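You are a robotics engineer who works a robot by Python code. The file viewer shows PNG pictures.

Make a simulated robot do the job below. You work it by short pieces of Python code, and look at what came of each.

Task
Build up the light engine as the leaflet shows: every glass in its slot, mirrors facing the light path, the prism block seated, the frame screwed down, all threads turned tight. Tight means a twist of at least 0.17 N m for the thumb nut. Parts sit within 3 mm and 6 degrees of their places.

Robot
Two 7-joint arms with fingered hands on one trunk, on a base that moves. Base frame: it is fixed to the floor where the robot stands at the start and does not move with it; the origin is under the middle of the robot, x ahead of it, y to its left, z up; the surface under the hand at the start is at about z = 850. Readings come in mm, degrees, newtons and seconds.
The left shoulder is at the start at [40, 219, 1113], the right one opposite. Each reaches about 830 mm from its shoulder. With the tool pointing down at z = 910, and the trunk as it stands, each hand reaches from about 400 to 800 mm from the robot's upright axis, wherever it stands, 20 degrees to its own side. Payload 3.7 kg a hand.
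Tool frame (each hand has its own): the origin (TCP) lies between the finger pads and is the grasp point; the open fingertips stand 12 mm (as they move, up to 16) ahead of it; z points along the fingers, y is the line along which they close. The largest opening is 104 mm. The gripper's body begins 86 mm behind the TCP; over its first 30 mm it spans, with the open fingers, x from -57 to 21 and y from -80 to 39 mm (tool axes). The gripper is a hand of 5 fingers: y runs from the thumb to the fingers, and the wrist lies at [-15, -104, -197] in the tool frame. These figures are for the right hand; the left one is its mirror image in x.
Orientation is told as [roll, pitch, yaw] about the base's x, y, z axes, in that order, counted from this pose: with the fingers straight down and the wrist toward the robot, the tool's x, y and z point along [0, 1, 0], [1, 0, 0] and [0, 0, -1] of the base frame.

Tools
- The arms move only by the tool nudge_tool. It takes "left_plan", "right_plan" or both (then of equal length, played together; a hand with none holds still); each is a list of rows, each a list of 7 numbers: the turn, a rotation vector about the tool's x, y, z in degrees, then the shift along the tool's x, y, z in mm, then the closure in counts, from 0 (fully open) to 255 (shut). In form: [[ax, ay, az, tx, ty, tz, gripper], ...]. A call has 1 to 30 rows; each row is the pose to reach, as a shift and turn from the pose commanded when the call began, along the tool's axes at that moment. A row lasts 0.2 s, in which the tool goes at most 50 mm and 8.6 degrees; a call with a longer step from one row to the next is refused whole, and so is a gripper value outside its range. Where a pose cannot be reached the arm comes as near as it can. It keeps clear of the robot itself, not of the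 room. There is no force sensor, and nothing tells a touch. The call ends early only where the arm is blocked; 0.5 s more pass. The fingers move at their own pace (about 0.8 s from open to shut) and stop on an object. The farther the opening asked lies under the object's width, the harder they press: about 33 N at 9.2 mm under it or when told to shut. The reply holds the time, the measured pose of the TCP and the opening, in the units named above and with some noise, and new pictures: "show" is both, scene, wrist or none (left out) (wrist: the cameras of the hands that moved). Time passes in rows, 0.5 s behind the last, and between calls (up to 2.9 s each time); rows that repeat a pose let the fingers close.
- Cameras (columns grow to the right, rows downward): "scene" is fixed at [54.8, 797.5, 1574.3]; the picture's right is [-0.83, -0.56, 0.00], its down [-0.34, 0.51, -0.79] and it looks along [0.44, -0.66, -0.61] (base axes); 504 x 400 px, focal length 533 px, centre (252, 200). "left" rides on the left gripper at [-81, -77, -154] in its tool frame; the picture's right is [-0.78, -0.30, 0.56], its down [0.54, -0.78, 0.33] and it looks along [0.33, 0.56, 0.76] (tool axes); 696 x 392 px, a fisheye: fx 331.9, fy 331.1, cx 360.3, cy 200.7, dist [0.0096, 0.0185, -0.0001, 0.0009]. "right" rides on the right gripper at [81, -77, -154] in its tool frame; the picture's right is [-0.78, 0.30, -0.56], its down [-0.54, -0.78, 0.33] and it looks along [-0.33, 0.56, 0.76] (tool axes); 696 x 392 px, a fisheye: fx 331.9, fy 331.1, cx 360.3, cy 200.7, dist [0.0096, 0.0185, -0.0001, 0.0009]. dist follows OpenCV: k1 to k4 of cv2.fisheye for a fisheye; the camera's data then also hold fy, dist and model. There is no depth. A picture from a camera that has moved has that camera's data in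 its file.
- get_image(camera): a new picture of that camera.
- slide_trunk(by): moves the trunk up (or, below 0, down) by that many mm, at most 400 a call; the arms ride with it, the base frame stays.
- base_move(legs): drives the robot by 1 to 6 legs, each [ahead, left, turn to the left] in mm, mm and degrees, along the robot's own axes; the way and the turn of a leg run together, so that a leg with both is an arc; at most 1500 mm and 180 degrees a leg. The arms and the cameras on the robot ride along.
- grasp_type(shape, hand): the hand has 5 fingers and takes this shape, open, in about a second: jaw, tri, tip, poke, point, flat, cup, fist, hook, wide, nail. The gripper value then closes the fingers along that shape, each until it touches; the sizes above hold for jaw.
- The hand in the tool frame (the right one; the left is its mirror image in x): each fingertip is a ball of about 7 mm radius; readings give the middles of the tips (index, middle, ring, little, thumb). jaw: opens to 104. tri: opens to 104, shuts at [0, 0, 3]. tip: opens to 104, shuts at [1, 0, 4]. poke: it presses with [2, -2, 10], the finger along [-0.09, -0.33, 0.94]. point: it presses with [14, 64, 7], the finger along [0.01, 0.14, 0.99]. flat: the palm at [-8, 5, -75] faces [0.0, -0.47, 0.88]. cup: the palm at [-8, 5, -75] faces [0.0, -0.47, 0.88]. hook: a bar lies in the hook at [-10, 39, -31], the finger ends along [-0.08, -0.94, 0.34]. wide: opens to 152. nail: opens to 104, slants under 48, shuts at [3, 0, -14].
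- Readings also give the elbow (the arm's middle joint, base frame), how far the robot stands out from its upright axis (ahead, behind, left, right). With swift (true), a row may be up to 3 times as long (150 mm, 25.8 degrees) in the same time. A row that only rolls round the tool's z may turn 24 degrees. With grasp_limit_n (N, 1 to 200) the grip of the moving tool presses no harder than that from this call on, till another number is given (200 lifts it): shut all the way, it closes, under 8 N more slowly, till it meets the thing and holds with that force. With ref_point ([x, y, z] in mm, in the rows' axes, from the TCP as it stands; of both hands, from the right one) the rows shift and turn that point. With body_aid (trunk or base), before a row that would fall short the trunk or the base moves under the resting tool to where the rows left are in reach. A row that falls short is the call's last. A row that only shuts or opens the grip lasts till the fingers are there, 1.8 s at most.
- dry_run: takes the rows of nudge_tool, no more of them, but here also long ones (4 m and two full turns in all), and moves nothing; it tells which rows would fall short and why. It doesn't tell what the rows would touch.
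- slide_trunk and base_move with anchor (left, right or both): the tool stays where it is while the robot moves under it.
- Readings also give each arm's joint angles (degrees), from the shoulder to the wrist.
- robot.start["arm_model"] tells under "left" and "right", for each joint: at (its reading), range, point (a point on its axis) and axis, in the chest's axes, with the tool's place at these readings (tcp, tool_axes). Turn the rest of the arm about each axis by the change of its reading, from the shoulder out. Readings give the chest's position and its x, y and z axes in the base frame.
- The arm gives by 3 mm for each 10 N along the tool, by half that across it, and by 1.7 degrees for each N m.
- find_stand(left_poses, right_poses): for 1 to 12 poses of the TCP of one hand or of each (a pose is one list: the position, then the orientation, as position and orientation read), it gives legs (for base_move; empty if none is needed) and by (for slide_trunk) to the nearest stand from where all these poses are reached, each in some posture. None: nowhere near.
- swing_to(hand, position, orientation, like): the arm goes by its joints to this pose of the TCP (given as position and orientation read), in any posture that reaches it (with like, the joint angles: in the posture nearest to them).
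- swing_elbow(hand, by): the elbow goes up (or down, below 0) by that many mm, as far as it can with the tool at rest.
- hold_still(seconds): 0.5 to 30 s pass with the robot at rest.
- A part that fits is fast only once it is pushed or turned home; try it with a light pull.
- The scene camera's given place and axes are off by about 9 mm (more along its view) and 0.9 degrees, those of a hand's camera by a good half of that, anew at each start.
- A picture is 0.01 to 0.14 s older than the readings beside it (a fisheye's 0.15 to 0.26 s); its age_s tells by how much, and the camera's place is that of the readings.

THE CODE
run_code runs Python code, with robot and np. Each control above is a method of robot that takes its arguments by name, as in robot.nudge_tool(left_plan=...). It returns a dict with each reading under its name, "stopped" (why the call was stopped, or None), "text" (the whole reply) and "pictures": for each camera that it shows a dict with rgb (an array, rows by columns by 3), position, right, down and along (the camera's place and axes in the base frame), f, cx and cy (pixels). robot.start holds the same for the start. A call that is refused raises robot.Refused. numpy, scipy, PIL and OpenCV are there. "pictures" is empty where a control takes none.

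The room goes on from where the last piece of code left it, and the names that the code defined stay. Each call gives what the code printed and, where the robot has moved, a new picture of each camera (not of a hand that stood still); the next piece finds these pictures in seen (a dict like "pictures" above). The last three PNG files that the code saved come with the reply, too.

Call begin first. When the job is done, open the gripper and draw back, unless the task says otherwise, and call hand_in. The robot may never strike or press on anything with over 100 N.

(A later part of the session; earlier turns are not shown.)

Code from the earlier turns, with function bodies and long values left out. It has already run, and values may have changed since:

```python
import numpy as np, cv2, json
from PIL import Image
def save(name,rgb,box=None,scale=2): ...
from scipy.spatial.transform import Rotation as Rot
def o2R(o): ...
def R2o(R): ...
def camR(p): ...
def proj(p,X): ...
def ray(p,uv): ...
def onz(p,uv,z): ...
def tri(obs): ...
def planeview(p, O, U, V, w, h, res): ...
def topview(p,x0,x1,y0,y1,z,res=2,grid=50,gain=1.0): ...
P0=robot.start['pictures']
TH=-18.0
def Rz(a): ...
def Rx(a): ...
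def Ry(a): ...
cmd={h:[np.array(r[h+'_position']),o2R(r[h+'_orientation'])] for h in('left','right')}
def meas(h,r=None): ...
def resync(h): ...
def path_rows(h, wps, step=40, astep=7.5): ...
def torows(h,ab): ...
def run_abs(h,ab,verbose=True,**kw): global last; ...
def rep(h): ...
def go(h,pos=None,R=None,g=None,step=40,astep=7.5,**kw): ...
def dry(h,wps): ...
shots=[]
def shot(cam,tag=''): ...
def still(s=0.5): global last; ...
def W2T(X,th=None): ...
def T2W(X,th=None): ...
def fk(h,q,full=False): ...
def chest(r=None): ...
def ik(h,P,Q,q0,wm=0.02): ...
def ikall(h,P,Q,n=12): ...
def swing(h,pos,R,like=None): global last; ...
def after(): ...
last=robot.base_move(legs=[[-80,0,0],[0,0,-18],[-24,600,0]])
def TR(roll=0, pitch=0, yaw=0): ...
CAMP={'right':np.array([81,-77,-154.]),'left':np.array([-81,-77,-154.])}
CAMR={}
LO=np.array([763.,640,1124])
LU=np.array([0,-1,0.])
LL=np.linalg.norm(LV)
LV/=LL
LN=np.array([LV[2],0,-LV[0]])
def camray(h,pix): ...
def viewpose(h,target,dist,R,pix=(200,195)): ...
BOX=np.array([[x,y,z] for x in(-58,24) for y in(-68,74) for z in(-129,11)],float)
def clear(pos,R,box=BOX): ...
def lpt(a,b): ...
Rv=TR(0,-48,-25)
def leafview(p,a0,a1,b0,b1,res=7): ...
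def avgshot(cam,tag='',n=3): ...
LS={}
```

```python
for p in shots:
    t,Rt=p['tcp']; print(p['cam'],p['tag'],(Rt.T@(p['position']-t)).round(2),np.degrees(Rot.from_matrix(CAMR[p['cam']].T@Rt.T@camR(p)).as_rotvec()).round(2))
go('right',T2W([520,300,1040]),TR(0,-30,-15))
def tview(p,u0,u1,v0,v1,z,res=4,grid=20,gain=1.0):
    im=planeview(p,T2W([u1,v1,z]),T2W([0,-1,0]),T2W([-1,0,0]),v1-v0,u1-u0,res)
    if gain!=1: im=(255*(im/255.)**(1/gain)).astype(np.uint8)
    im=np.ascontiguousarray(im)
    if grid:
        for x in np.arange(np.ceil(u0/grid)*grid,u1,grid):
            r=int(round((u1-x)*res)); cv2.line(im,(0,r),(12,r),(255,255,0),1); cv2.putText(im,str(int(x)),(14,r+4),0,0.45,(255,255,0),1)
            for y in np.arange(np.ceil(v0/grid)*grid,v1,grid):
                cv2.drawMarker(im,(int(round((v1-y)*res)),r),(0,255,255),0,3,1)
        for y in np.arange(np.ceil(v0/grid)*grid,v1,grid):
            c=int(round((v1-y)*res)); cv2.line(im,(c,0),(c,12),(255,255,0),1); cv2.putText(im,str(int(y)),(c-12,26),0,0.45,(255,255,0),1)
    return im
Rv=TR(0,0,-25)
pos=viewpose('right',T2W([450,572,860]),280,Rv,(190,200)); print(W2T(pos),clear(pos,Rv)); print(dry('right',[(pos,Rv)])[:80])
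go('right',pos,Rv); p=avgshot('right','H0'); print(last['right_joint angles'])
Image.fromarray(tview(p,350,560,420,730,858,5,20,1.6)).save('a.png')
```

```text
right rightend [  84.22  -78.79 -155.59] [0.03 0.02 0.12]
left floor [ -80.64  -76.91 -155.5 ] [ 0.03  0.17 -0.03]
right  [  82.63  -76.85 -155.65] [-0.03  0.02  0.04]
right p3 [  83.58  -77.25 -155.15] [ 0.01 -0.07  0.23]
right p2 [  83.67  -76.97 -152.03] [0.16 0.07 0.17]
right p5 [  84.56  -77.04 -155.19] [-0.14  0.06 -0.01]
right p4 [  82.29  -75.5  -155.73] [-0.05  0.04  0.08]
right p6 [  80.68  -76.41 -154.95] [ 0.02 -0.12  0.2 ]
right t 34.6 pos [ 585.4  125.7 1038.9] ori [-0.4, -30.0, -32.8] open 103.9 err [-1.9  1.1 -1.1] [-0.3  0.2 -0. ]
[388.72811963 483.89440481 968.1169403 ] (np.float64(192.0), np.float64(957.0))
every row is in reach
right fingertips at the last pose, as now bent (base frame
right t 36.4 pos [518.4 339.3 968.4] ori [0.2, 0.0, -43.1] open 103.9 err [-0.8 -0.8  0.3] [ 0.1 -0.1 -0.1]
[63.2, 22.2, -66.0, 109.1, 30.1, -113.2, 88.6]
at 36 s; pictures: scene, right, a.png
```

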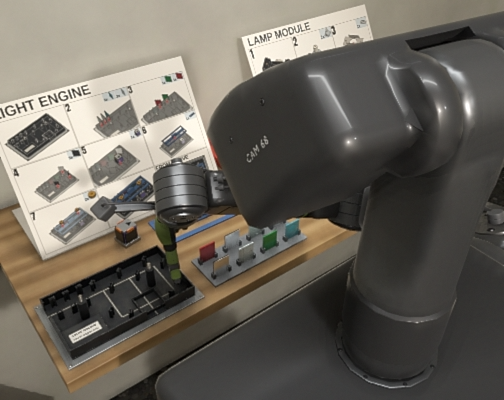

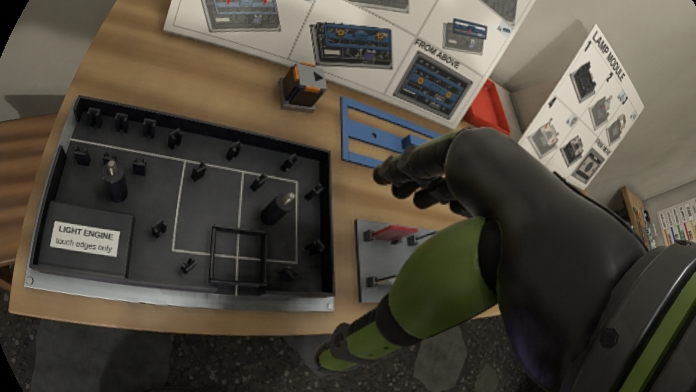

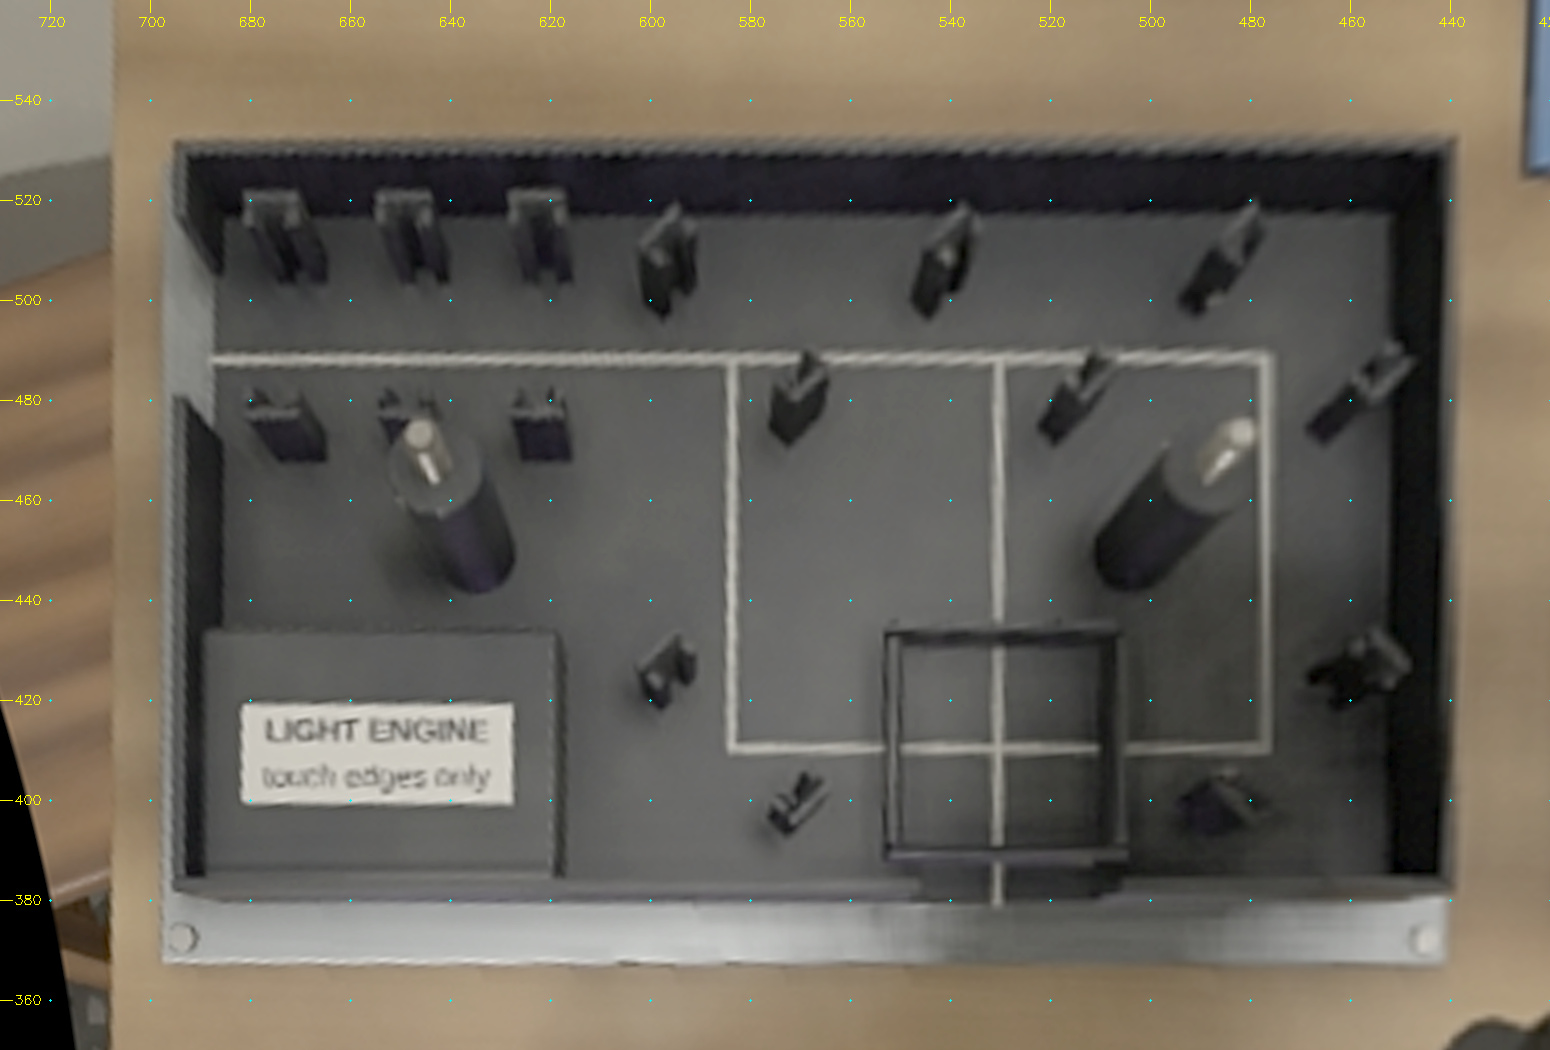

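```python
def look(target,dist,R,pix=(190,200),tag='',zmin=930):
    pos=viewpose('right',T2W(target),dist,R,pix); c=clear(pos,R)
    if c[0]<30 or c[1]<zmin: print('too close',tag,c,W2T(pos).round()); return None
    t=dry('right',[(pos,R)])
    if not t.startswith('every row'): print(tag,t[:200]); return None
    go('right',pos,R); p=avgshot('right',tag); print('  ',tag,p['id'],last['right_joint angles']); return p
V=[([450,572,860],260,TR(0,0,20),(200,200),'H1'),
   ([450,600,860],250,TR(0,0,60),(210,200),'H2'),
   ([450,540,860],250,TR(0,0,85),(210,200),'H3'),
   ([450,560,860],270,TR(0,-25,20),(200,220),'H4'),
   ([450,500,860],260,TR(0,-20,-20),(220,220),'H5')]
for t,d,R,px,tag in V: look(t,d,R,px,tag)
def sheet(ps,name,cols=2,scale=1):
    ims=[p['rgb'] if isinstance(p,dict) else p for p in ps]
    h=max(i.shape[0] for i in ims); w=max(i.shape[1] for i in ims)
    rows=(len(ims)+cols-1)//cols; S=np.zeros((rows*h,cols*w,3),np.uint8)
    for k,i in enumerate(ims): S[k//cols*h:k//cols*h+i.shape[0],k%cols*w:k%cols*w+i.shape[1]]=i
    save(name,S,None,scale)
sheet(shots[-5:],'a.png')
```

```text
right t 38.7 pos [592.1 304.6 948.3] ori [0.1, -0.1, 2.0] open 103.9 err [-0.5 -2.4 -0.1] [ 0.1 -0.1  0. ]
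   H1 9 [65.1, 31.8, -65.4, 94.3, 47.5, -71.4, 37.4]
too close H2 (np.float64(52.0), np.float64(927.0)) [521. 541. 938.]
too close H3 (np.float64(56.0), np.float64(927.0)) [539. 516. 938.]
too close H4 (np.float64(149.0), np.float64(911.0)) [434. 459. 950.]
too close H5 (np.float64(196.0), np.float64(907.0)) [385. 443. 941.]
at 39 s; pictures: scene, right, a.png
```

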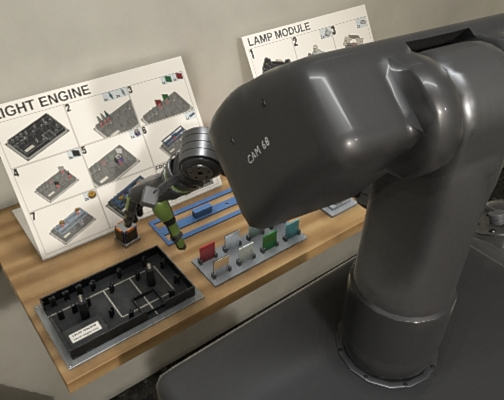

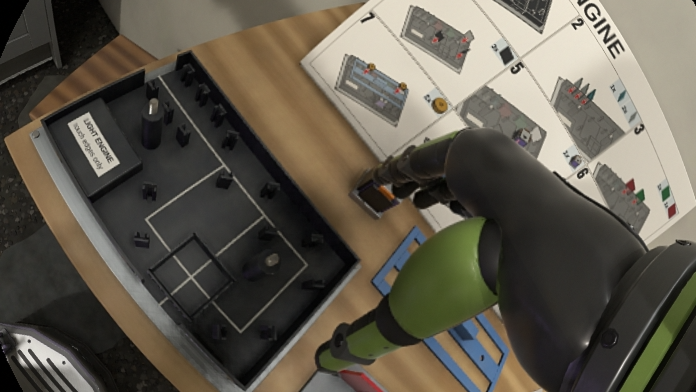

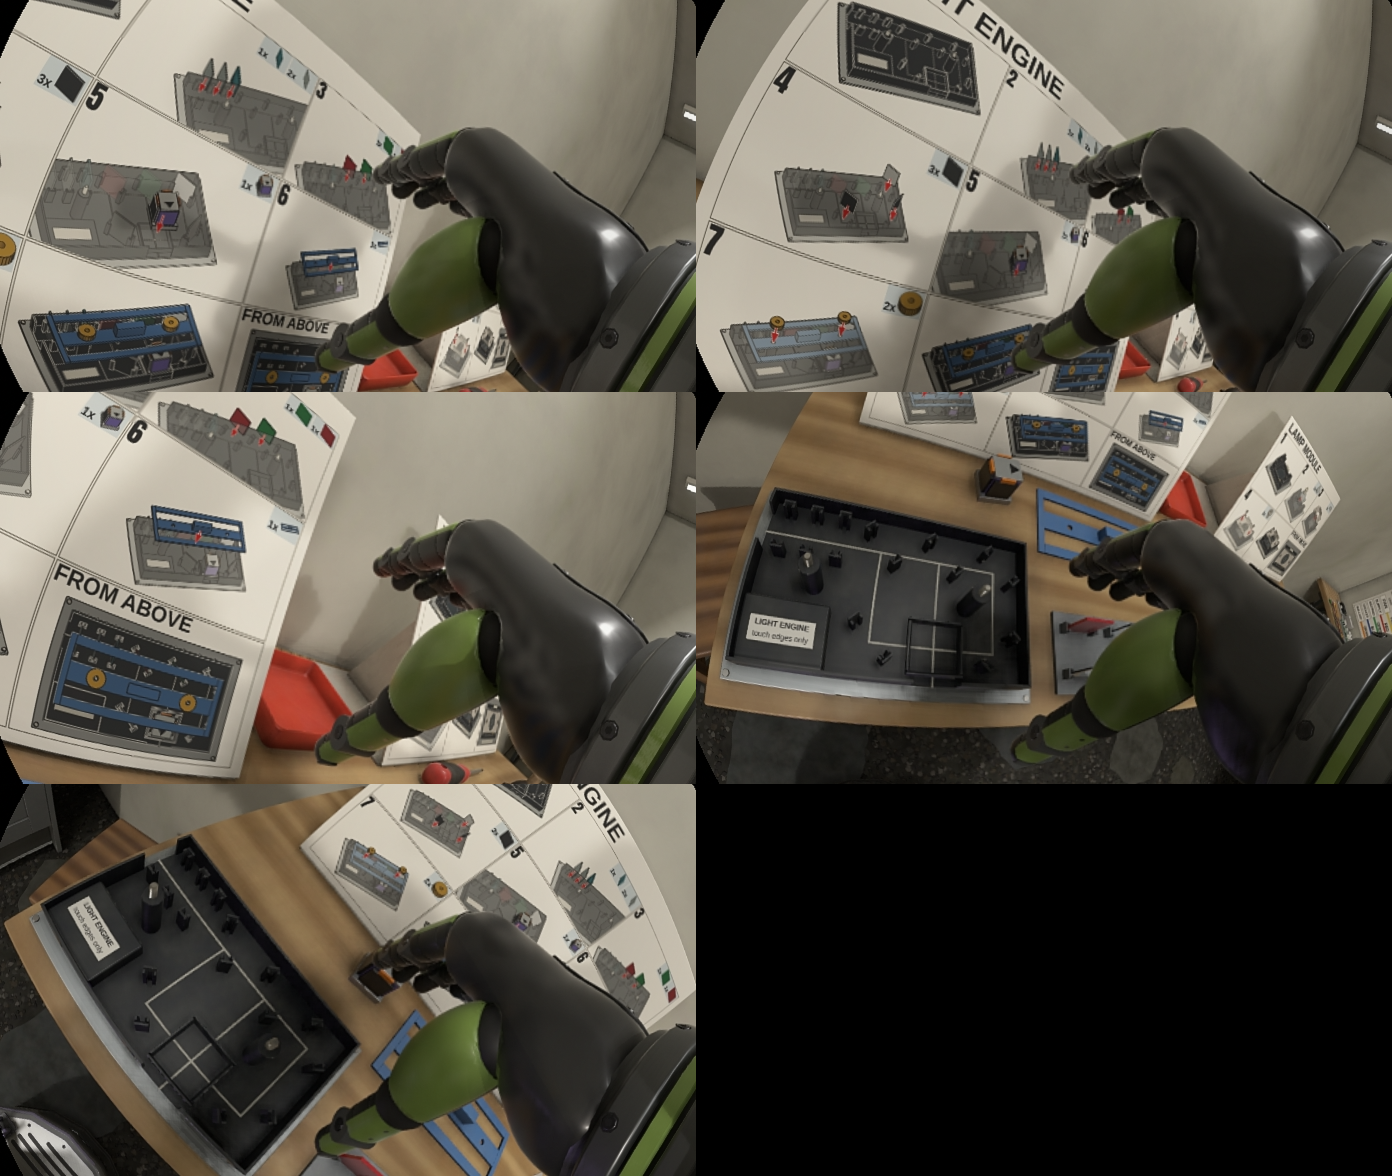

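```python
V=[([450,600,860],265,TR(0,0,60),(210,200),'H2'),
   ([450,540,860],265,TR(0,0,85),(210,200),'H3'),
   ([450,560,860],300,TR(0,-25,20),(200,220),'H4'),
   ([450,500,860],295,TR(0,-20,-20),(220,220),'H5'),
   ([420,310,860],265,TR(0,0,-25),(190,200),'R0'),
   ([420,310,860],265,TR(0,0,30),(210,200),'R1'),
   ([420,310,860],265,TR(0,0,85),(210,200),'R2'),
   ([430,330,870],290,TR(0,-20,0),(250,200),'R3')]
n0=len(shots)
for t,d,R,px,tag in V: look(t,d,R,px,tag)
sheet(shots[n0:],'a.png')
```

```text
right t 40.9 pos [657.7 349.  952.4] ori [0.3, 0.1, 41.8] open 103.9 err [-0.8 -0.5  0.6] [ 0.2  0.3 -0.2]
   H2 10 [71.4, 16.2, -62.4, 59.8, 78.2, -65.0, -24.6]
right t 42.4 pos [670.9 320.4 952.1] ori [0.2, 0.0, 66.8] open 103.9 err [0.5 1.2 0.3] [ 0.1  0.2 -0.2]
   H3 11 [80.7, 1.2, -56.4, 16.2, 91.2, -79.3, -75.8]
right t 44.9 pos [533.6 300.9 973.6] ori [0.1, -25.3, 2.0] open 103.9 err [-0.7  0.5  1.6] [ 0.1 -0.3  0. ]
   H4 12 [39.6, 44.1, -49.6, 122.7, 18.7, -60.7, 46.6]
right t 46.5 pos [483.7 318.3 967.8] ori [0.0, -20.1, -38.1] open 103.9 err [-1.6  2.  -0.1] [-0.1 -0.1 -0.1]
   H5 13 [38.9, 21.7, -55.6, 126.2, -11.7, -113.5, 66.8]
right t 48.2 pos [412.4  95.9 955. ] ori [0.2, 0.0, -43.2] open 103.9 err [-2.  -1.8  0.9] [ 0.1 -0.1 -0.2]
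   R0 14 [25.4, 53.4, -18.5, 120.0, 32.5, -95.4, 55.0]
right t 50.4 pos [493.8  70.4 951. ] ori [-0.1, -0.2, 12.1] open 103.9 err [ 0.6 -1.  -0.8] [-0.1 -0.2  0.1]
   R1 15 [40.4, 50.6, -22.9, 87.6, 68.2, -74.5, -16.2]
right t 52.5 pos [570.6 109.1 953. ] ori [0.1, -0.2, 66.9] open 103.9 err [-0.2 -0.6  1.2] [ 0.2  0.  -0.1]
   R2 16 [73.8, 24.6, -35.6, 27.0, 78.4, -95.9, -88.3]
too close R3 (np.float64(237.0), np.float64(921.0)) [349. 267. 954.]
at 53 s; pictures: scene, right, a.png
```

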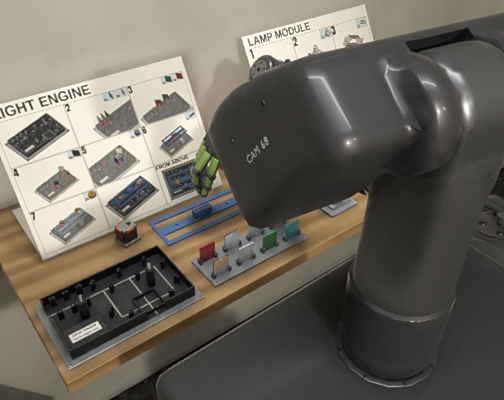

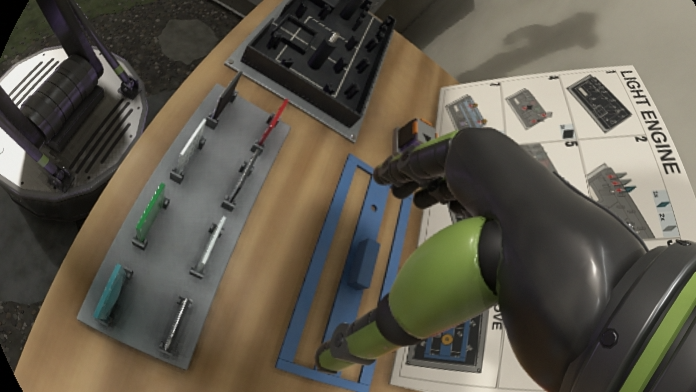

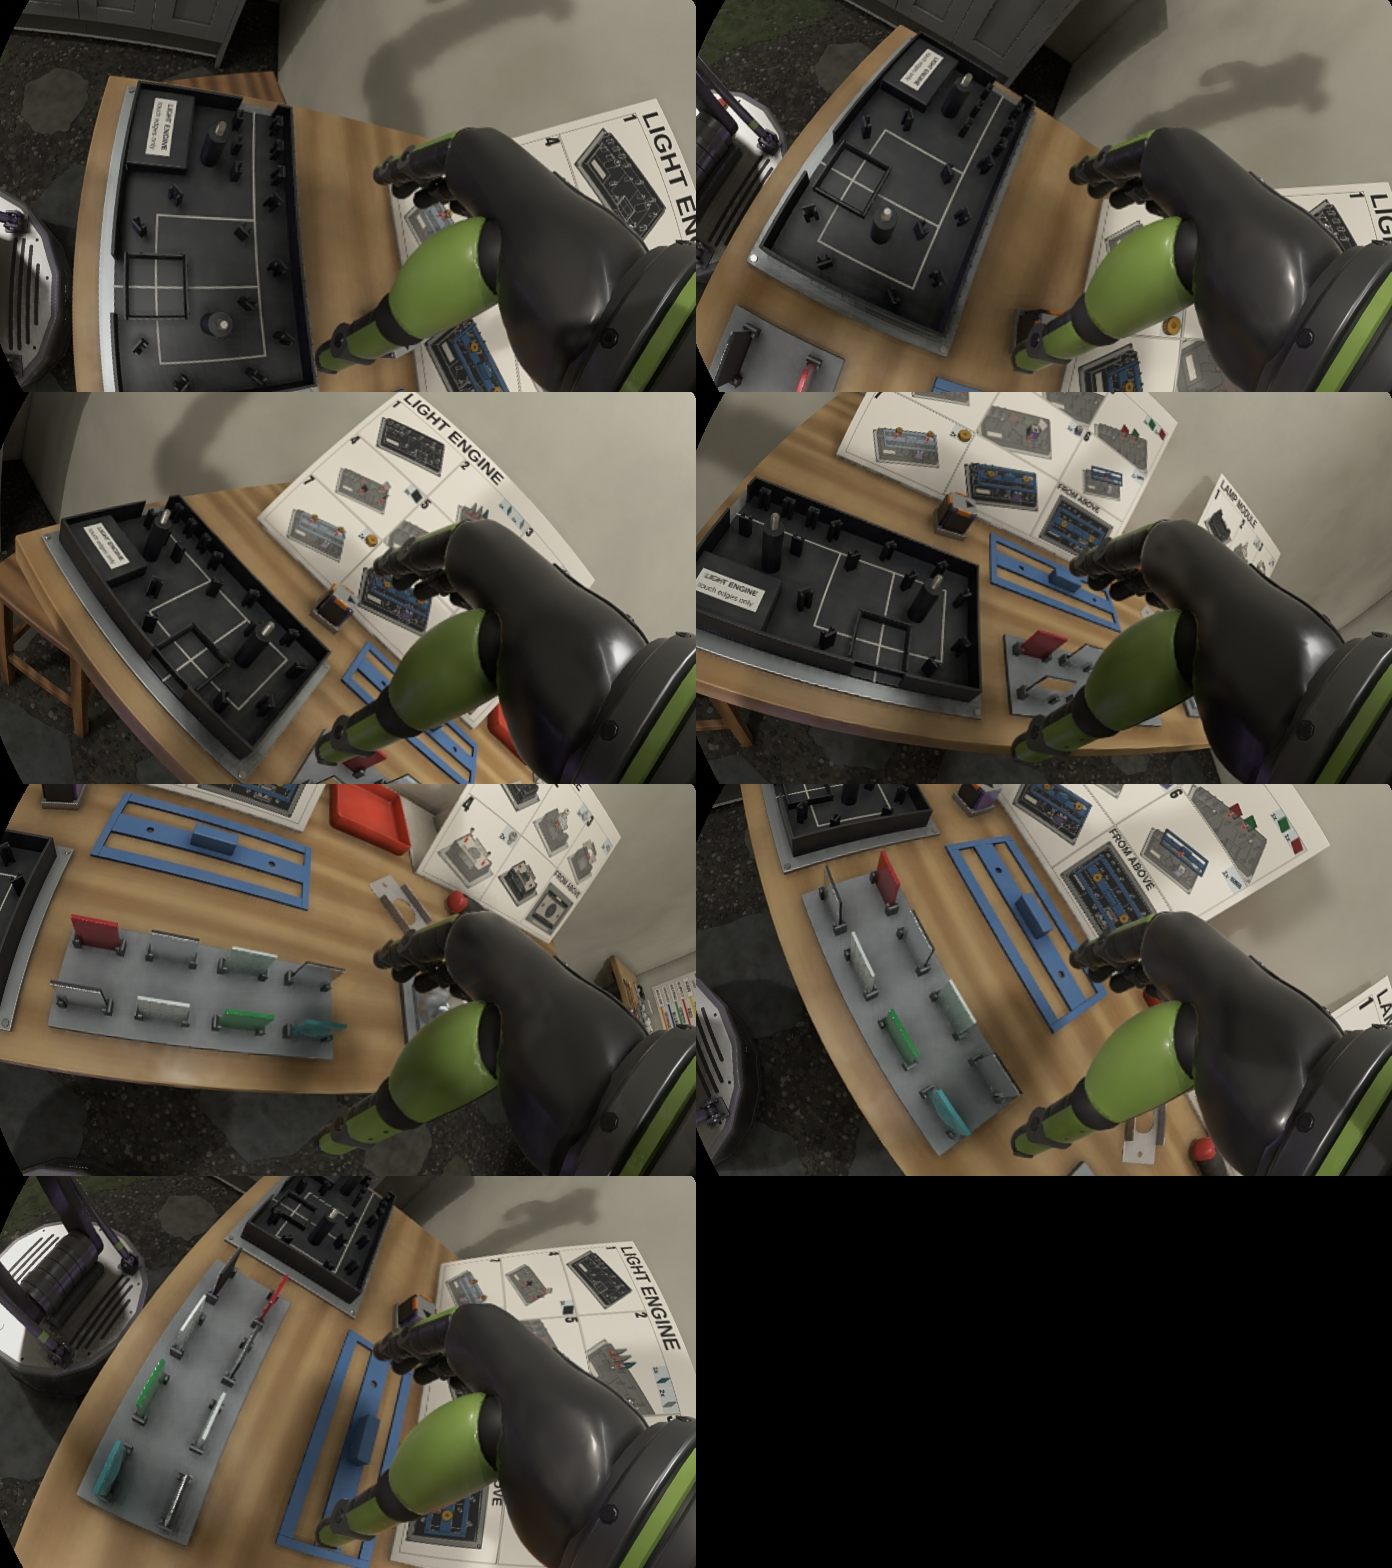

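```python
save('a.png',shots[14]['rgb'],(30,110,370,300),5)
save('b.png',shots[15]['rgb'],(80,50,340,385),4)
Image.fromarray(tview(shots[16],360,490,170,450,856,5.5,20,1.3)).save('c.png')
```

```text
at 53 s; pictures: a.png, b.png, c.png
```

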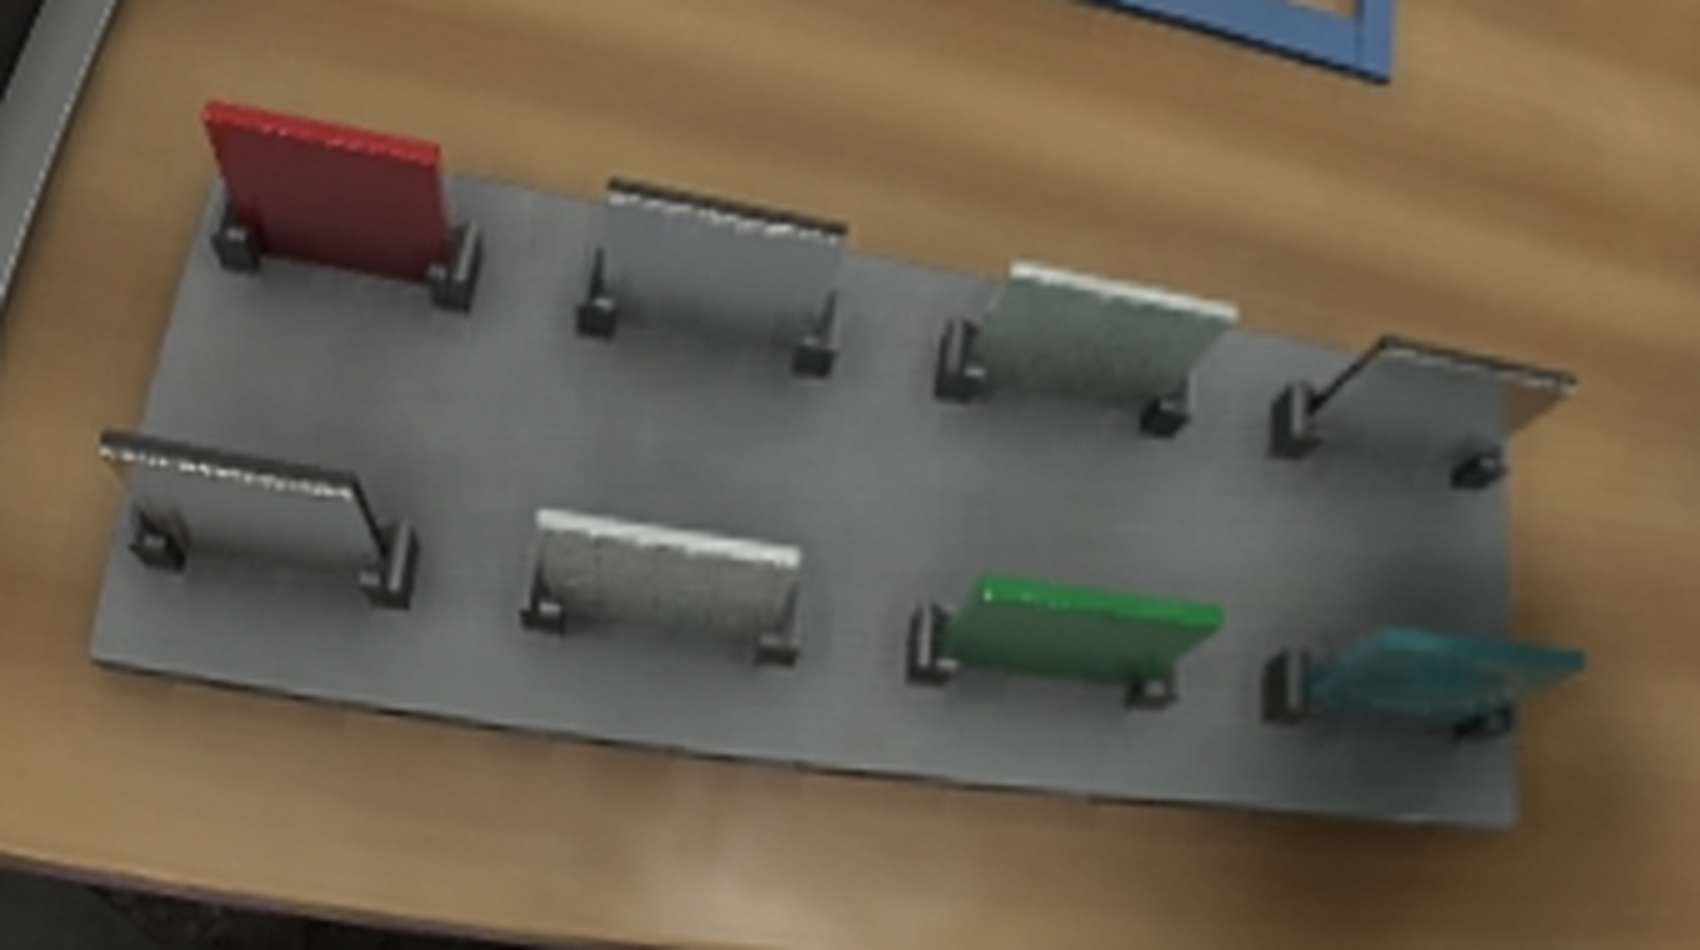

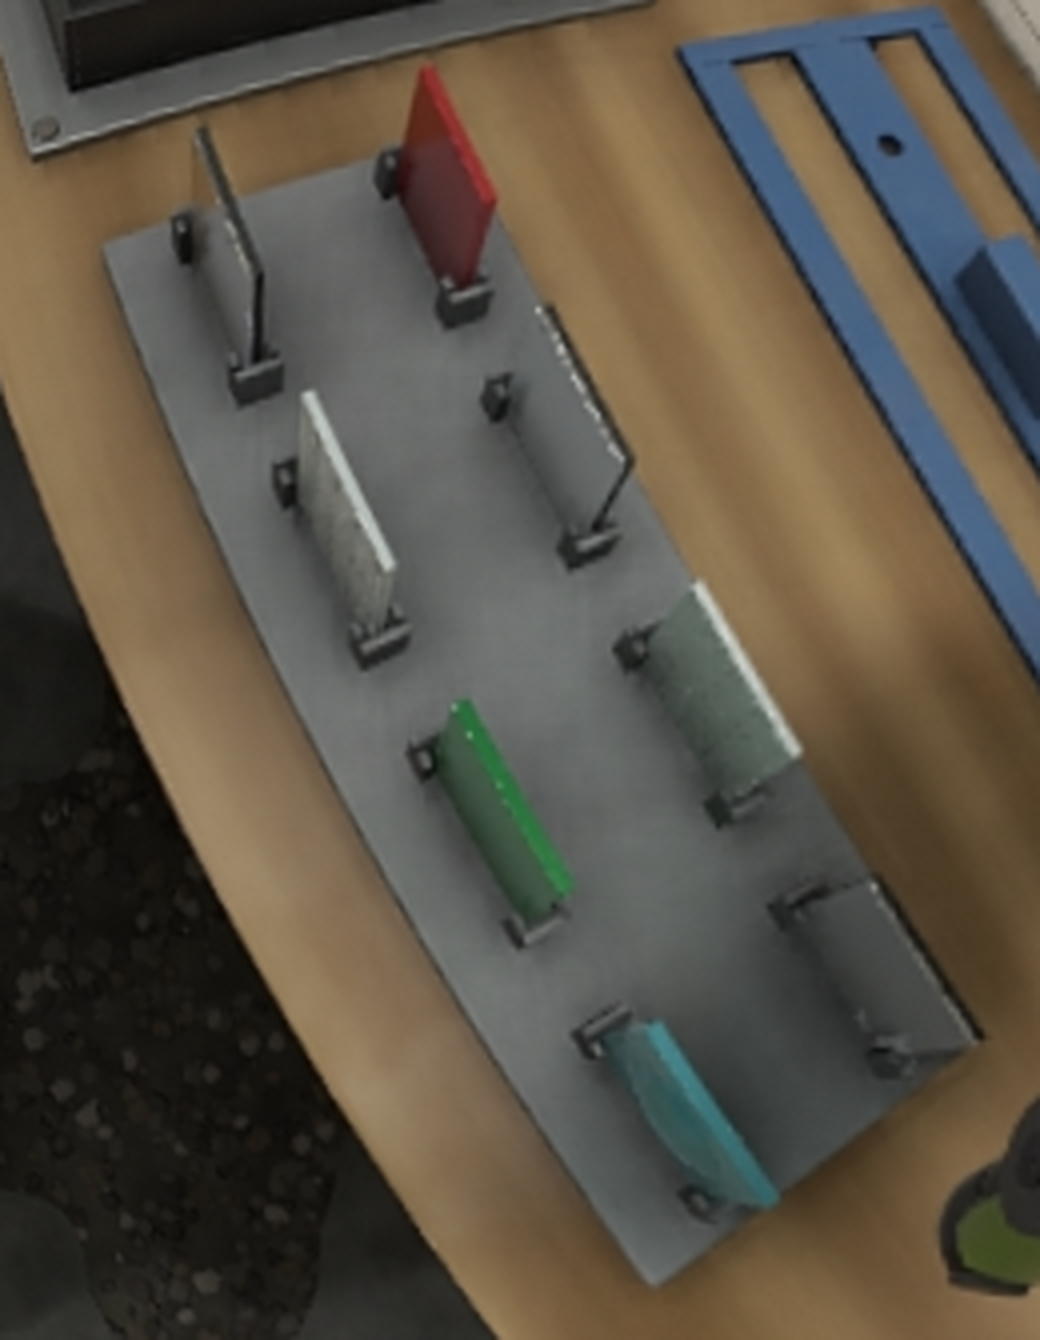

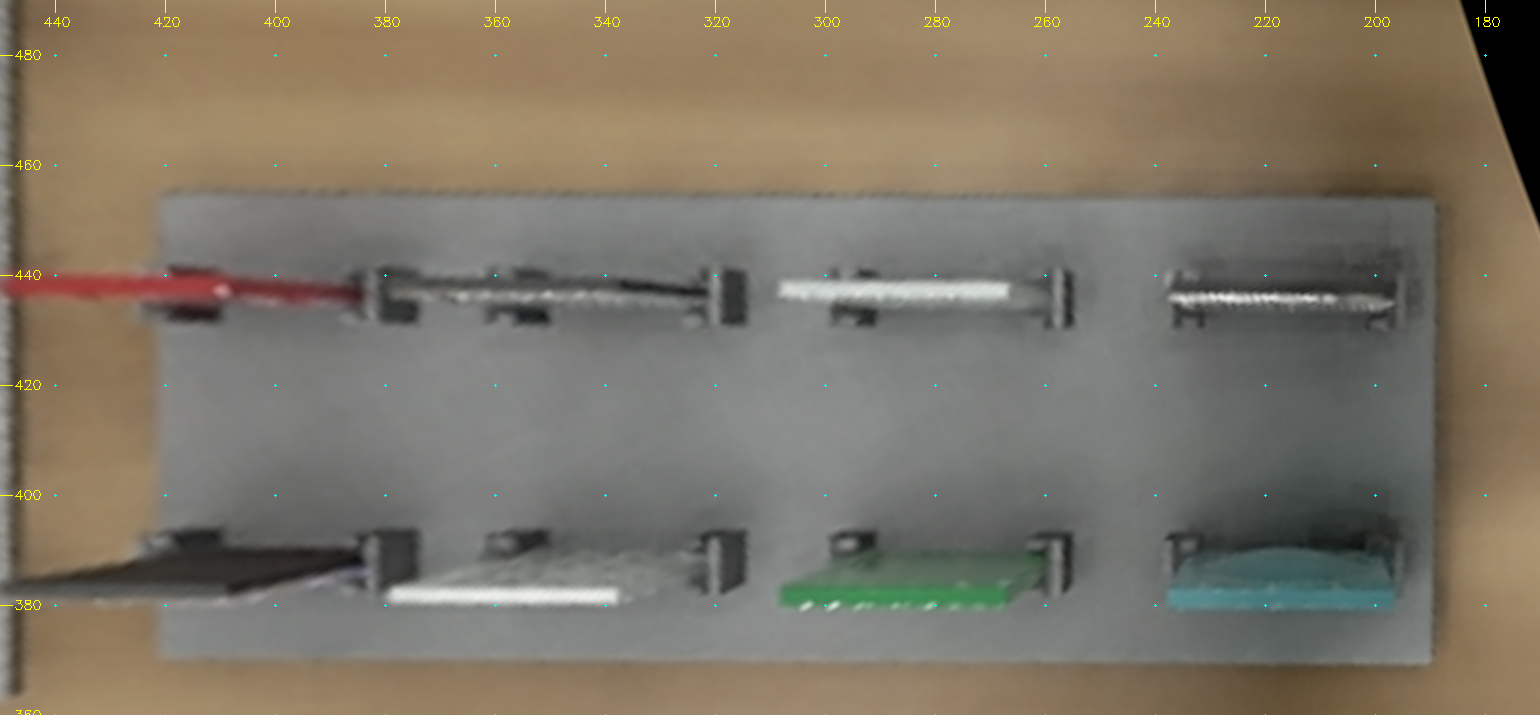

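```python
VV={'H0':([450,572,860],280,TR(0,0,-25),(190,200)),'H1':([450,572,860],260,TR(0,0,20),(200,200))}
for t,d,R,px,tag in V: VV[tag]=(t,d,R,px)
for p in shots:
    if p['tag'] in VV:
        t,d,R,px=VV[p['tag']]; pos=viewpose('right',T2W(t),d,R,px); p['cmd']=(pos,R)
        Rc=camR(p)@CAMR['right'].T; tc=p['position']-Rc@CAMP['right']
        print(p['tag'],'read-cmd',(p['tcp'][0]-pos).round(1),'cam-cmd',(tc-pos).round(1),'in tool',(R.T@(tc-pos)).round(1),'rot',np.degrees(Rot.from_matrix(R.T@Rc).as_rotvec()).round(2))
_shot=shot
def shot(cam,tag=''):
    p=_shot(cam,tag)
    if cam!='scene': p['cmd']=(cmd[cam][0].copy(),cmd[cam][1].copy()); p['open']=last[cam+'_opening']; p['tips']=last[cam+'_fingertips']; p['q']=last[cam+'_joint angles']
    return p
```

```text
H0 read-cmd [-0.8 -0.8  0.3] cam-cmd [1.7 1.7 2.5] in tool [ 2.4  0.1 -2.5] rot [-0.    0.18  0.19]
H1 read-cmd [-0.5 -2.4 -0.1] cam-cmd [0.2 1.2 1.3] in tool [ 1.2  0.2 -1.3] rot [-0.27  0.15  0.16]
H2 read-cmd [-0.8 -0.5  0.6] cam-cmd [0.8 1.8 2. ] in tool [ 0.8  1.8 -2. ] rot [-0.    0.39  0.33]
H3 read-cmd [0.5 1.2 0.3] cam-cmd [1.6 1.1 1.2] in tool [-1.   1.6 -1.2] rot [0.01 0.35 0.26]
H4 read-cmd [-0.7  0.5  1.6] cam-cmd [1.7 3.3 2.1] in tool [ 3.2  2.5 -1.1] rot [-0.31  0.12  0.05]
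H5 read-cmd [-1.6  2.  -0.1] cam-cmd [2.  1.4 0.8] in tool [ 2.3  1.  -0.5] rot [-0.25  0.04  0.2 ]
R0 read-cmd [-2.  -1.8  0.9] cam-cmd [0.6 0.2 0.1] in tool [ 0.6  0.3 -0.1] rot [-0.03  0.34  0.23]
R1 read-cmd [ 0.6 -1.  -0.8] cam-cmd [1.4 0.4 0.5] in tool [ 0.1  1.5 -0.5] rot [-0.2  -0.02  0.01]
R2 read-cmd [-0.2 -0.6  1.2] cam-cmd [2.2 1.1 1.7] in tool [-1.6  1.9 -1.7] rot [-0.15  0.25  0.18]
at 53 s; pictures: none, as the robot has not moved
```

```python
from scipy.ndimage import map_coordinates, gaussian_filter
HE={'right':np.zeros(6),'left':np.zeros(6)}   # camera mount correction, in camera axes (deg, mm)
def corr(p,he=None,d=None):
    # corrected camera in TABLE coordinates
    q={k:p[k] for k in('rgb','f','cx','cy','fy','dist','model') if k in p}
    R=Rz(TH).T@camR(p); U,_,Vt=np.linalg.svd(R); R=U@Vt; t=W2T(p['position'])
    he=HE.get(p['cam'],np.zeros(6)) if he is None else he
    t=t+R@he[3:]; R=R@Rot.from_rotvec(np.radians(he[:3])).as_matrix()
    if d is not None:
        t=t+d[3:]; R=Rot.from_rotvec(np.radians(d[:3])).as_matrix()@R
    q['position']=t; q['right'],q['down'],q['along']=R.T
    return q
def gray(p):
    if 'g' not in p: p['g']=p['rgb'].astype(np.float32)
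    return p['g']
HANDPOLY=np.array([[365,170],[410,135],[470,118],[520,130],[696,230],[696,392],[305,392],[310,340],[375,300],[385,265],[420,225],[380,200]],np.int32)
def handmask(cam):
    m=np.ones((392,696),np.uint8); poly=HANDPOLY.copy()
    if cam=='left': poly[:,0]=724-poly[:,0]; poly[4:6,0]=0
    cv2.fillPoly(m,[poly],0); m[:5]=0;m[-5:]=0;m[:,:5]=0;m[:,-5:]=0
    yy,xx=np.mgrid[:392,:696]; m[np.hypot(xx-360,yy-200)>375]=0
    return m
MASK={'right':handmask('right'),'left':handmask('left')}
def measure_seg(p,q,A,B,kind,rng_=4,sp=3.0,minc=12,mask=None,w=(1/3,1/3,1/3)):
    # kind: 'ridge' bright line, 'valley', 'edge' any polarity ; w colour weights ; returns s, uv, n
    A=np.array(A,float);B=np.array(B,float)
    e=proj(q,np.array([A,(A+B)/2,B])); L=np.linalg.norm(e[1]-e[0])+np.linalg.norm(e[2]-e[1])
    n=int(L/sp)
    if n<1: return None
    s=(np.arange(n)+.5)/n; X=A+(B-A)*s[:,None]; uv=proj(q,X); t=proj(q,X+(B-A)*1e-3)-uv; t/=np.linalg.norm(t,axis=1,keepdims=True); nn=np.c_[-t[:,1],t[:,0]]
    mk=MASK[p['cam']] if mask is None else mask
    ok=(uv[:,0]>4)&(uv[:,0]<691)&(uv[:,1]>4)&(uv[:,1]<387)
    ok[ok]=mk[uv[ok,1].astype(int),uv[ok,0].astype(int)]>0
    if not ok.any(): return None
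    s,uv,t,nn=s[ok],uv[ok],t[ok],nn[ok]
    o=np.arange(-rng_-2,rng_+2.01,0.1); G=gray(p)@np.array(w,np.float32)
    prof=0
    for k in(-1,0,1):
        pts=uv[:,None,:]+o[None,:,None]*nn[:,None,:]+k*t[:,None,:]
        prof=prof+map_coordinates(G,[pts[...,1],pts[...,0]],order=1,mode='nearest')/3
    from scipy.ndimage import gaussian_filter1d as g1
    if kind=='ridge': resp=-g1(prof,8,axis=1,order=2)*200
    elif kind=='valley': resp=g1(prof,8,axis=1,order=2)*200
    else:
        resp=g1(prof,5,axis=1,order=1)*20
        resp={'edge':np.abs(resp),'up':resp,'down':-resp}[kind]
    inner=np.abs(o)<=rng_; ri=resp[:,inner]; oi=o[inner]; k=ri.argmax(1); c=ri.max(1)
    ok=(c>minc)&(k>0)&(k<len(oi)-1)
    if not ok.any(): return None
    return s[ok],(uv+oi[k][:,None]*nn)[ok],nn[ok],c[ok]
def draw(q,segs,name=None,box=None,scale=3,gain=1.0,pts=None,col=(255,0,255)):
    box=box or (0,0,q['rgb'].shape[1],q['rgb'].shape[0]); box=[int(b) for b in box]
    im=Image.fromarray(q['rgb']).crop(box); im=np.array(im.resize((int(im.width*scale),int(im.height*scale)),Image.BICUBIC))
    if gain!=1: im=(255*(im/255.)**(1/gain)).astype(np.uint8)
    f=lambda uv:((uv-np.array(box[:2])+0.5)*scale-0.5)
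    for sg in segs:
        A,B=np.array(sg[0],float),np.array(sg[1],float)
        uv=f(proj(q,A+(B-A)*np.linspace(0,1,12)[:,None]))
        cv2.polylines(im,[np.round(uv*16).astype(np.int32)],False,col,1,cv2.LINE_AA,4)
    if pts is not None:
        for uv in f(np.array(pts)): cv2.circle(im,tuple(np.round(uv*16).astype(int).tolist()),24,(0,255,0),-1,cv2.LINE_AA,4)
    if name: Image.fromarray(im).save(name)
    return im
# model parameters (table coordinates)
par=dict(hu=410.3,hv=530.4,hyaw=0.,zf=858.,lu=78.,lv1=53.3,lv2=-53.6,
         zl=880.,lab_u0=0,lab_u1=0,lab_v0=0,lab_v1=0)
def Hf(par,a,b,z): 
    return np.r_[(Rz(par['hyaw'])@[a,b,0])[:2]+[par['hu'],par['hv']],z]
def model_lines(par):
    H=lambda a,b:Hf(par,a,b,par['zf']); lu,l1,l2=par['lu'],par['lv1'],par['lv2']
    return [(H(lu,150),H(lu,l2+3),'ridge'),(H(lu-3,l1),H(3,l1),'ridge'),(H(lu-3,0),H(-18,0),'ridge'),(H(lu-3,l2),H(3,l2),'ridge'),(H(0,l1-3),H(0,l2+3),'ridge')]
ims=[]
for i in(8,9,10,11,12,13):
    p=shots[i]; q=corr(p); M=[measure_seg(p,q,A,B,k,6) for A,B,k in model_lines(par)]
    ims.append(draw(q,model_lines(par),None,(0,0,400,392),1.6,1.3,np.vstack([m[1] for m in M if m])))
sheet(ims,'a.png',3)
```

```text
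at 53 s; pictures: a.png
```

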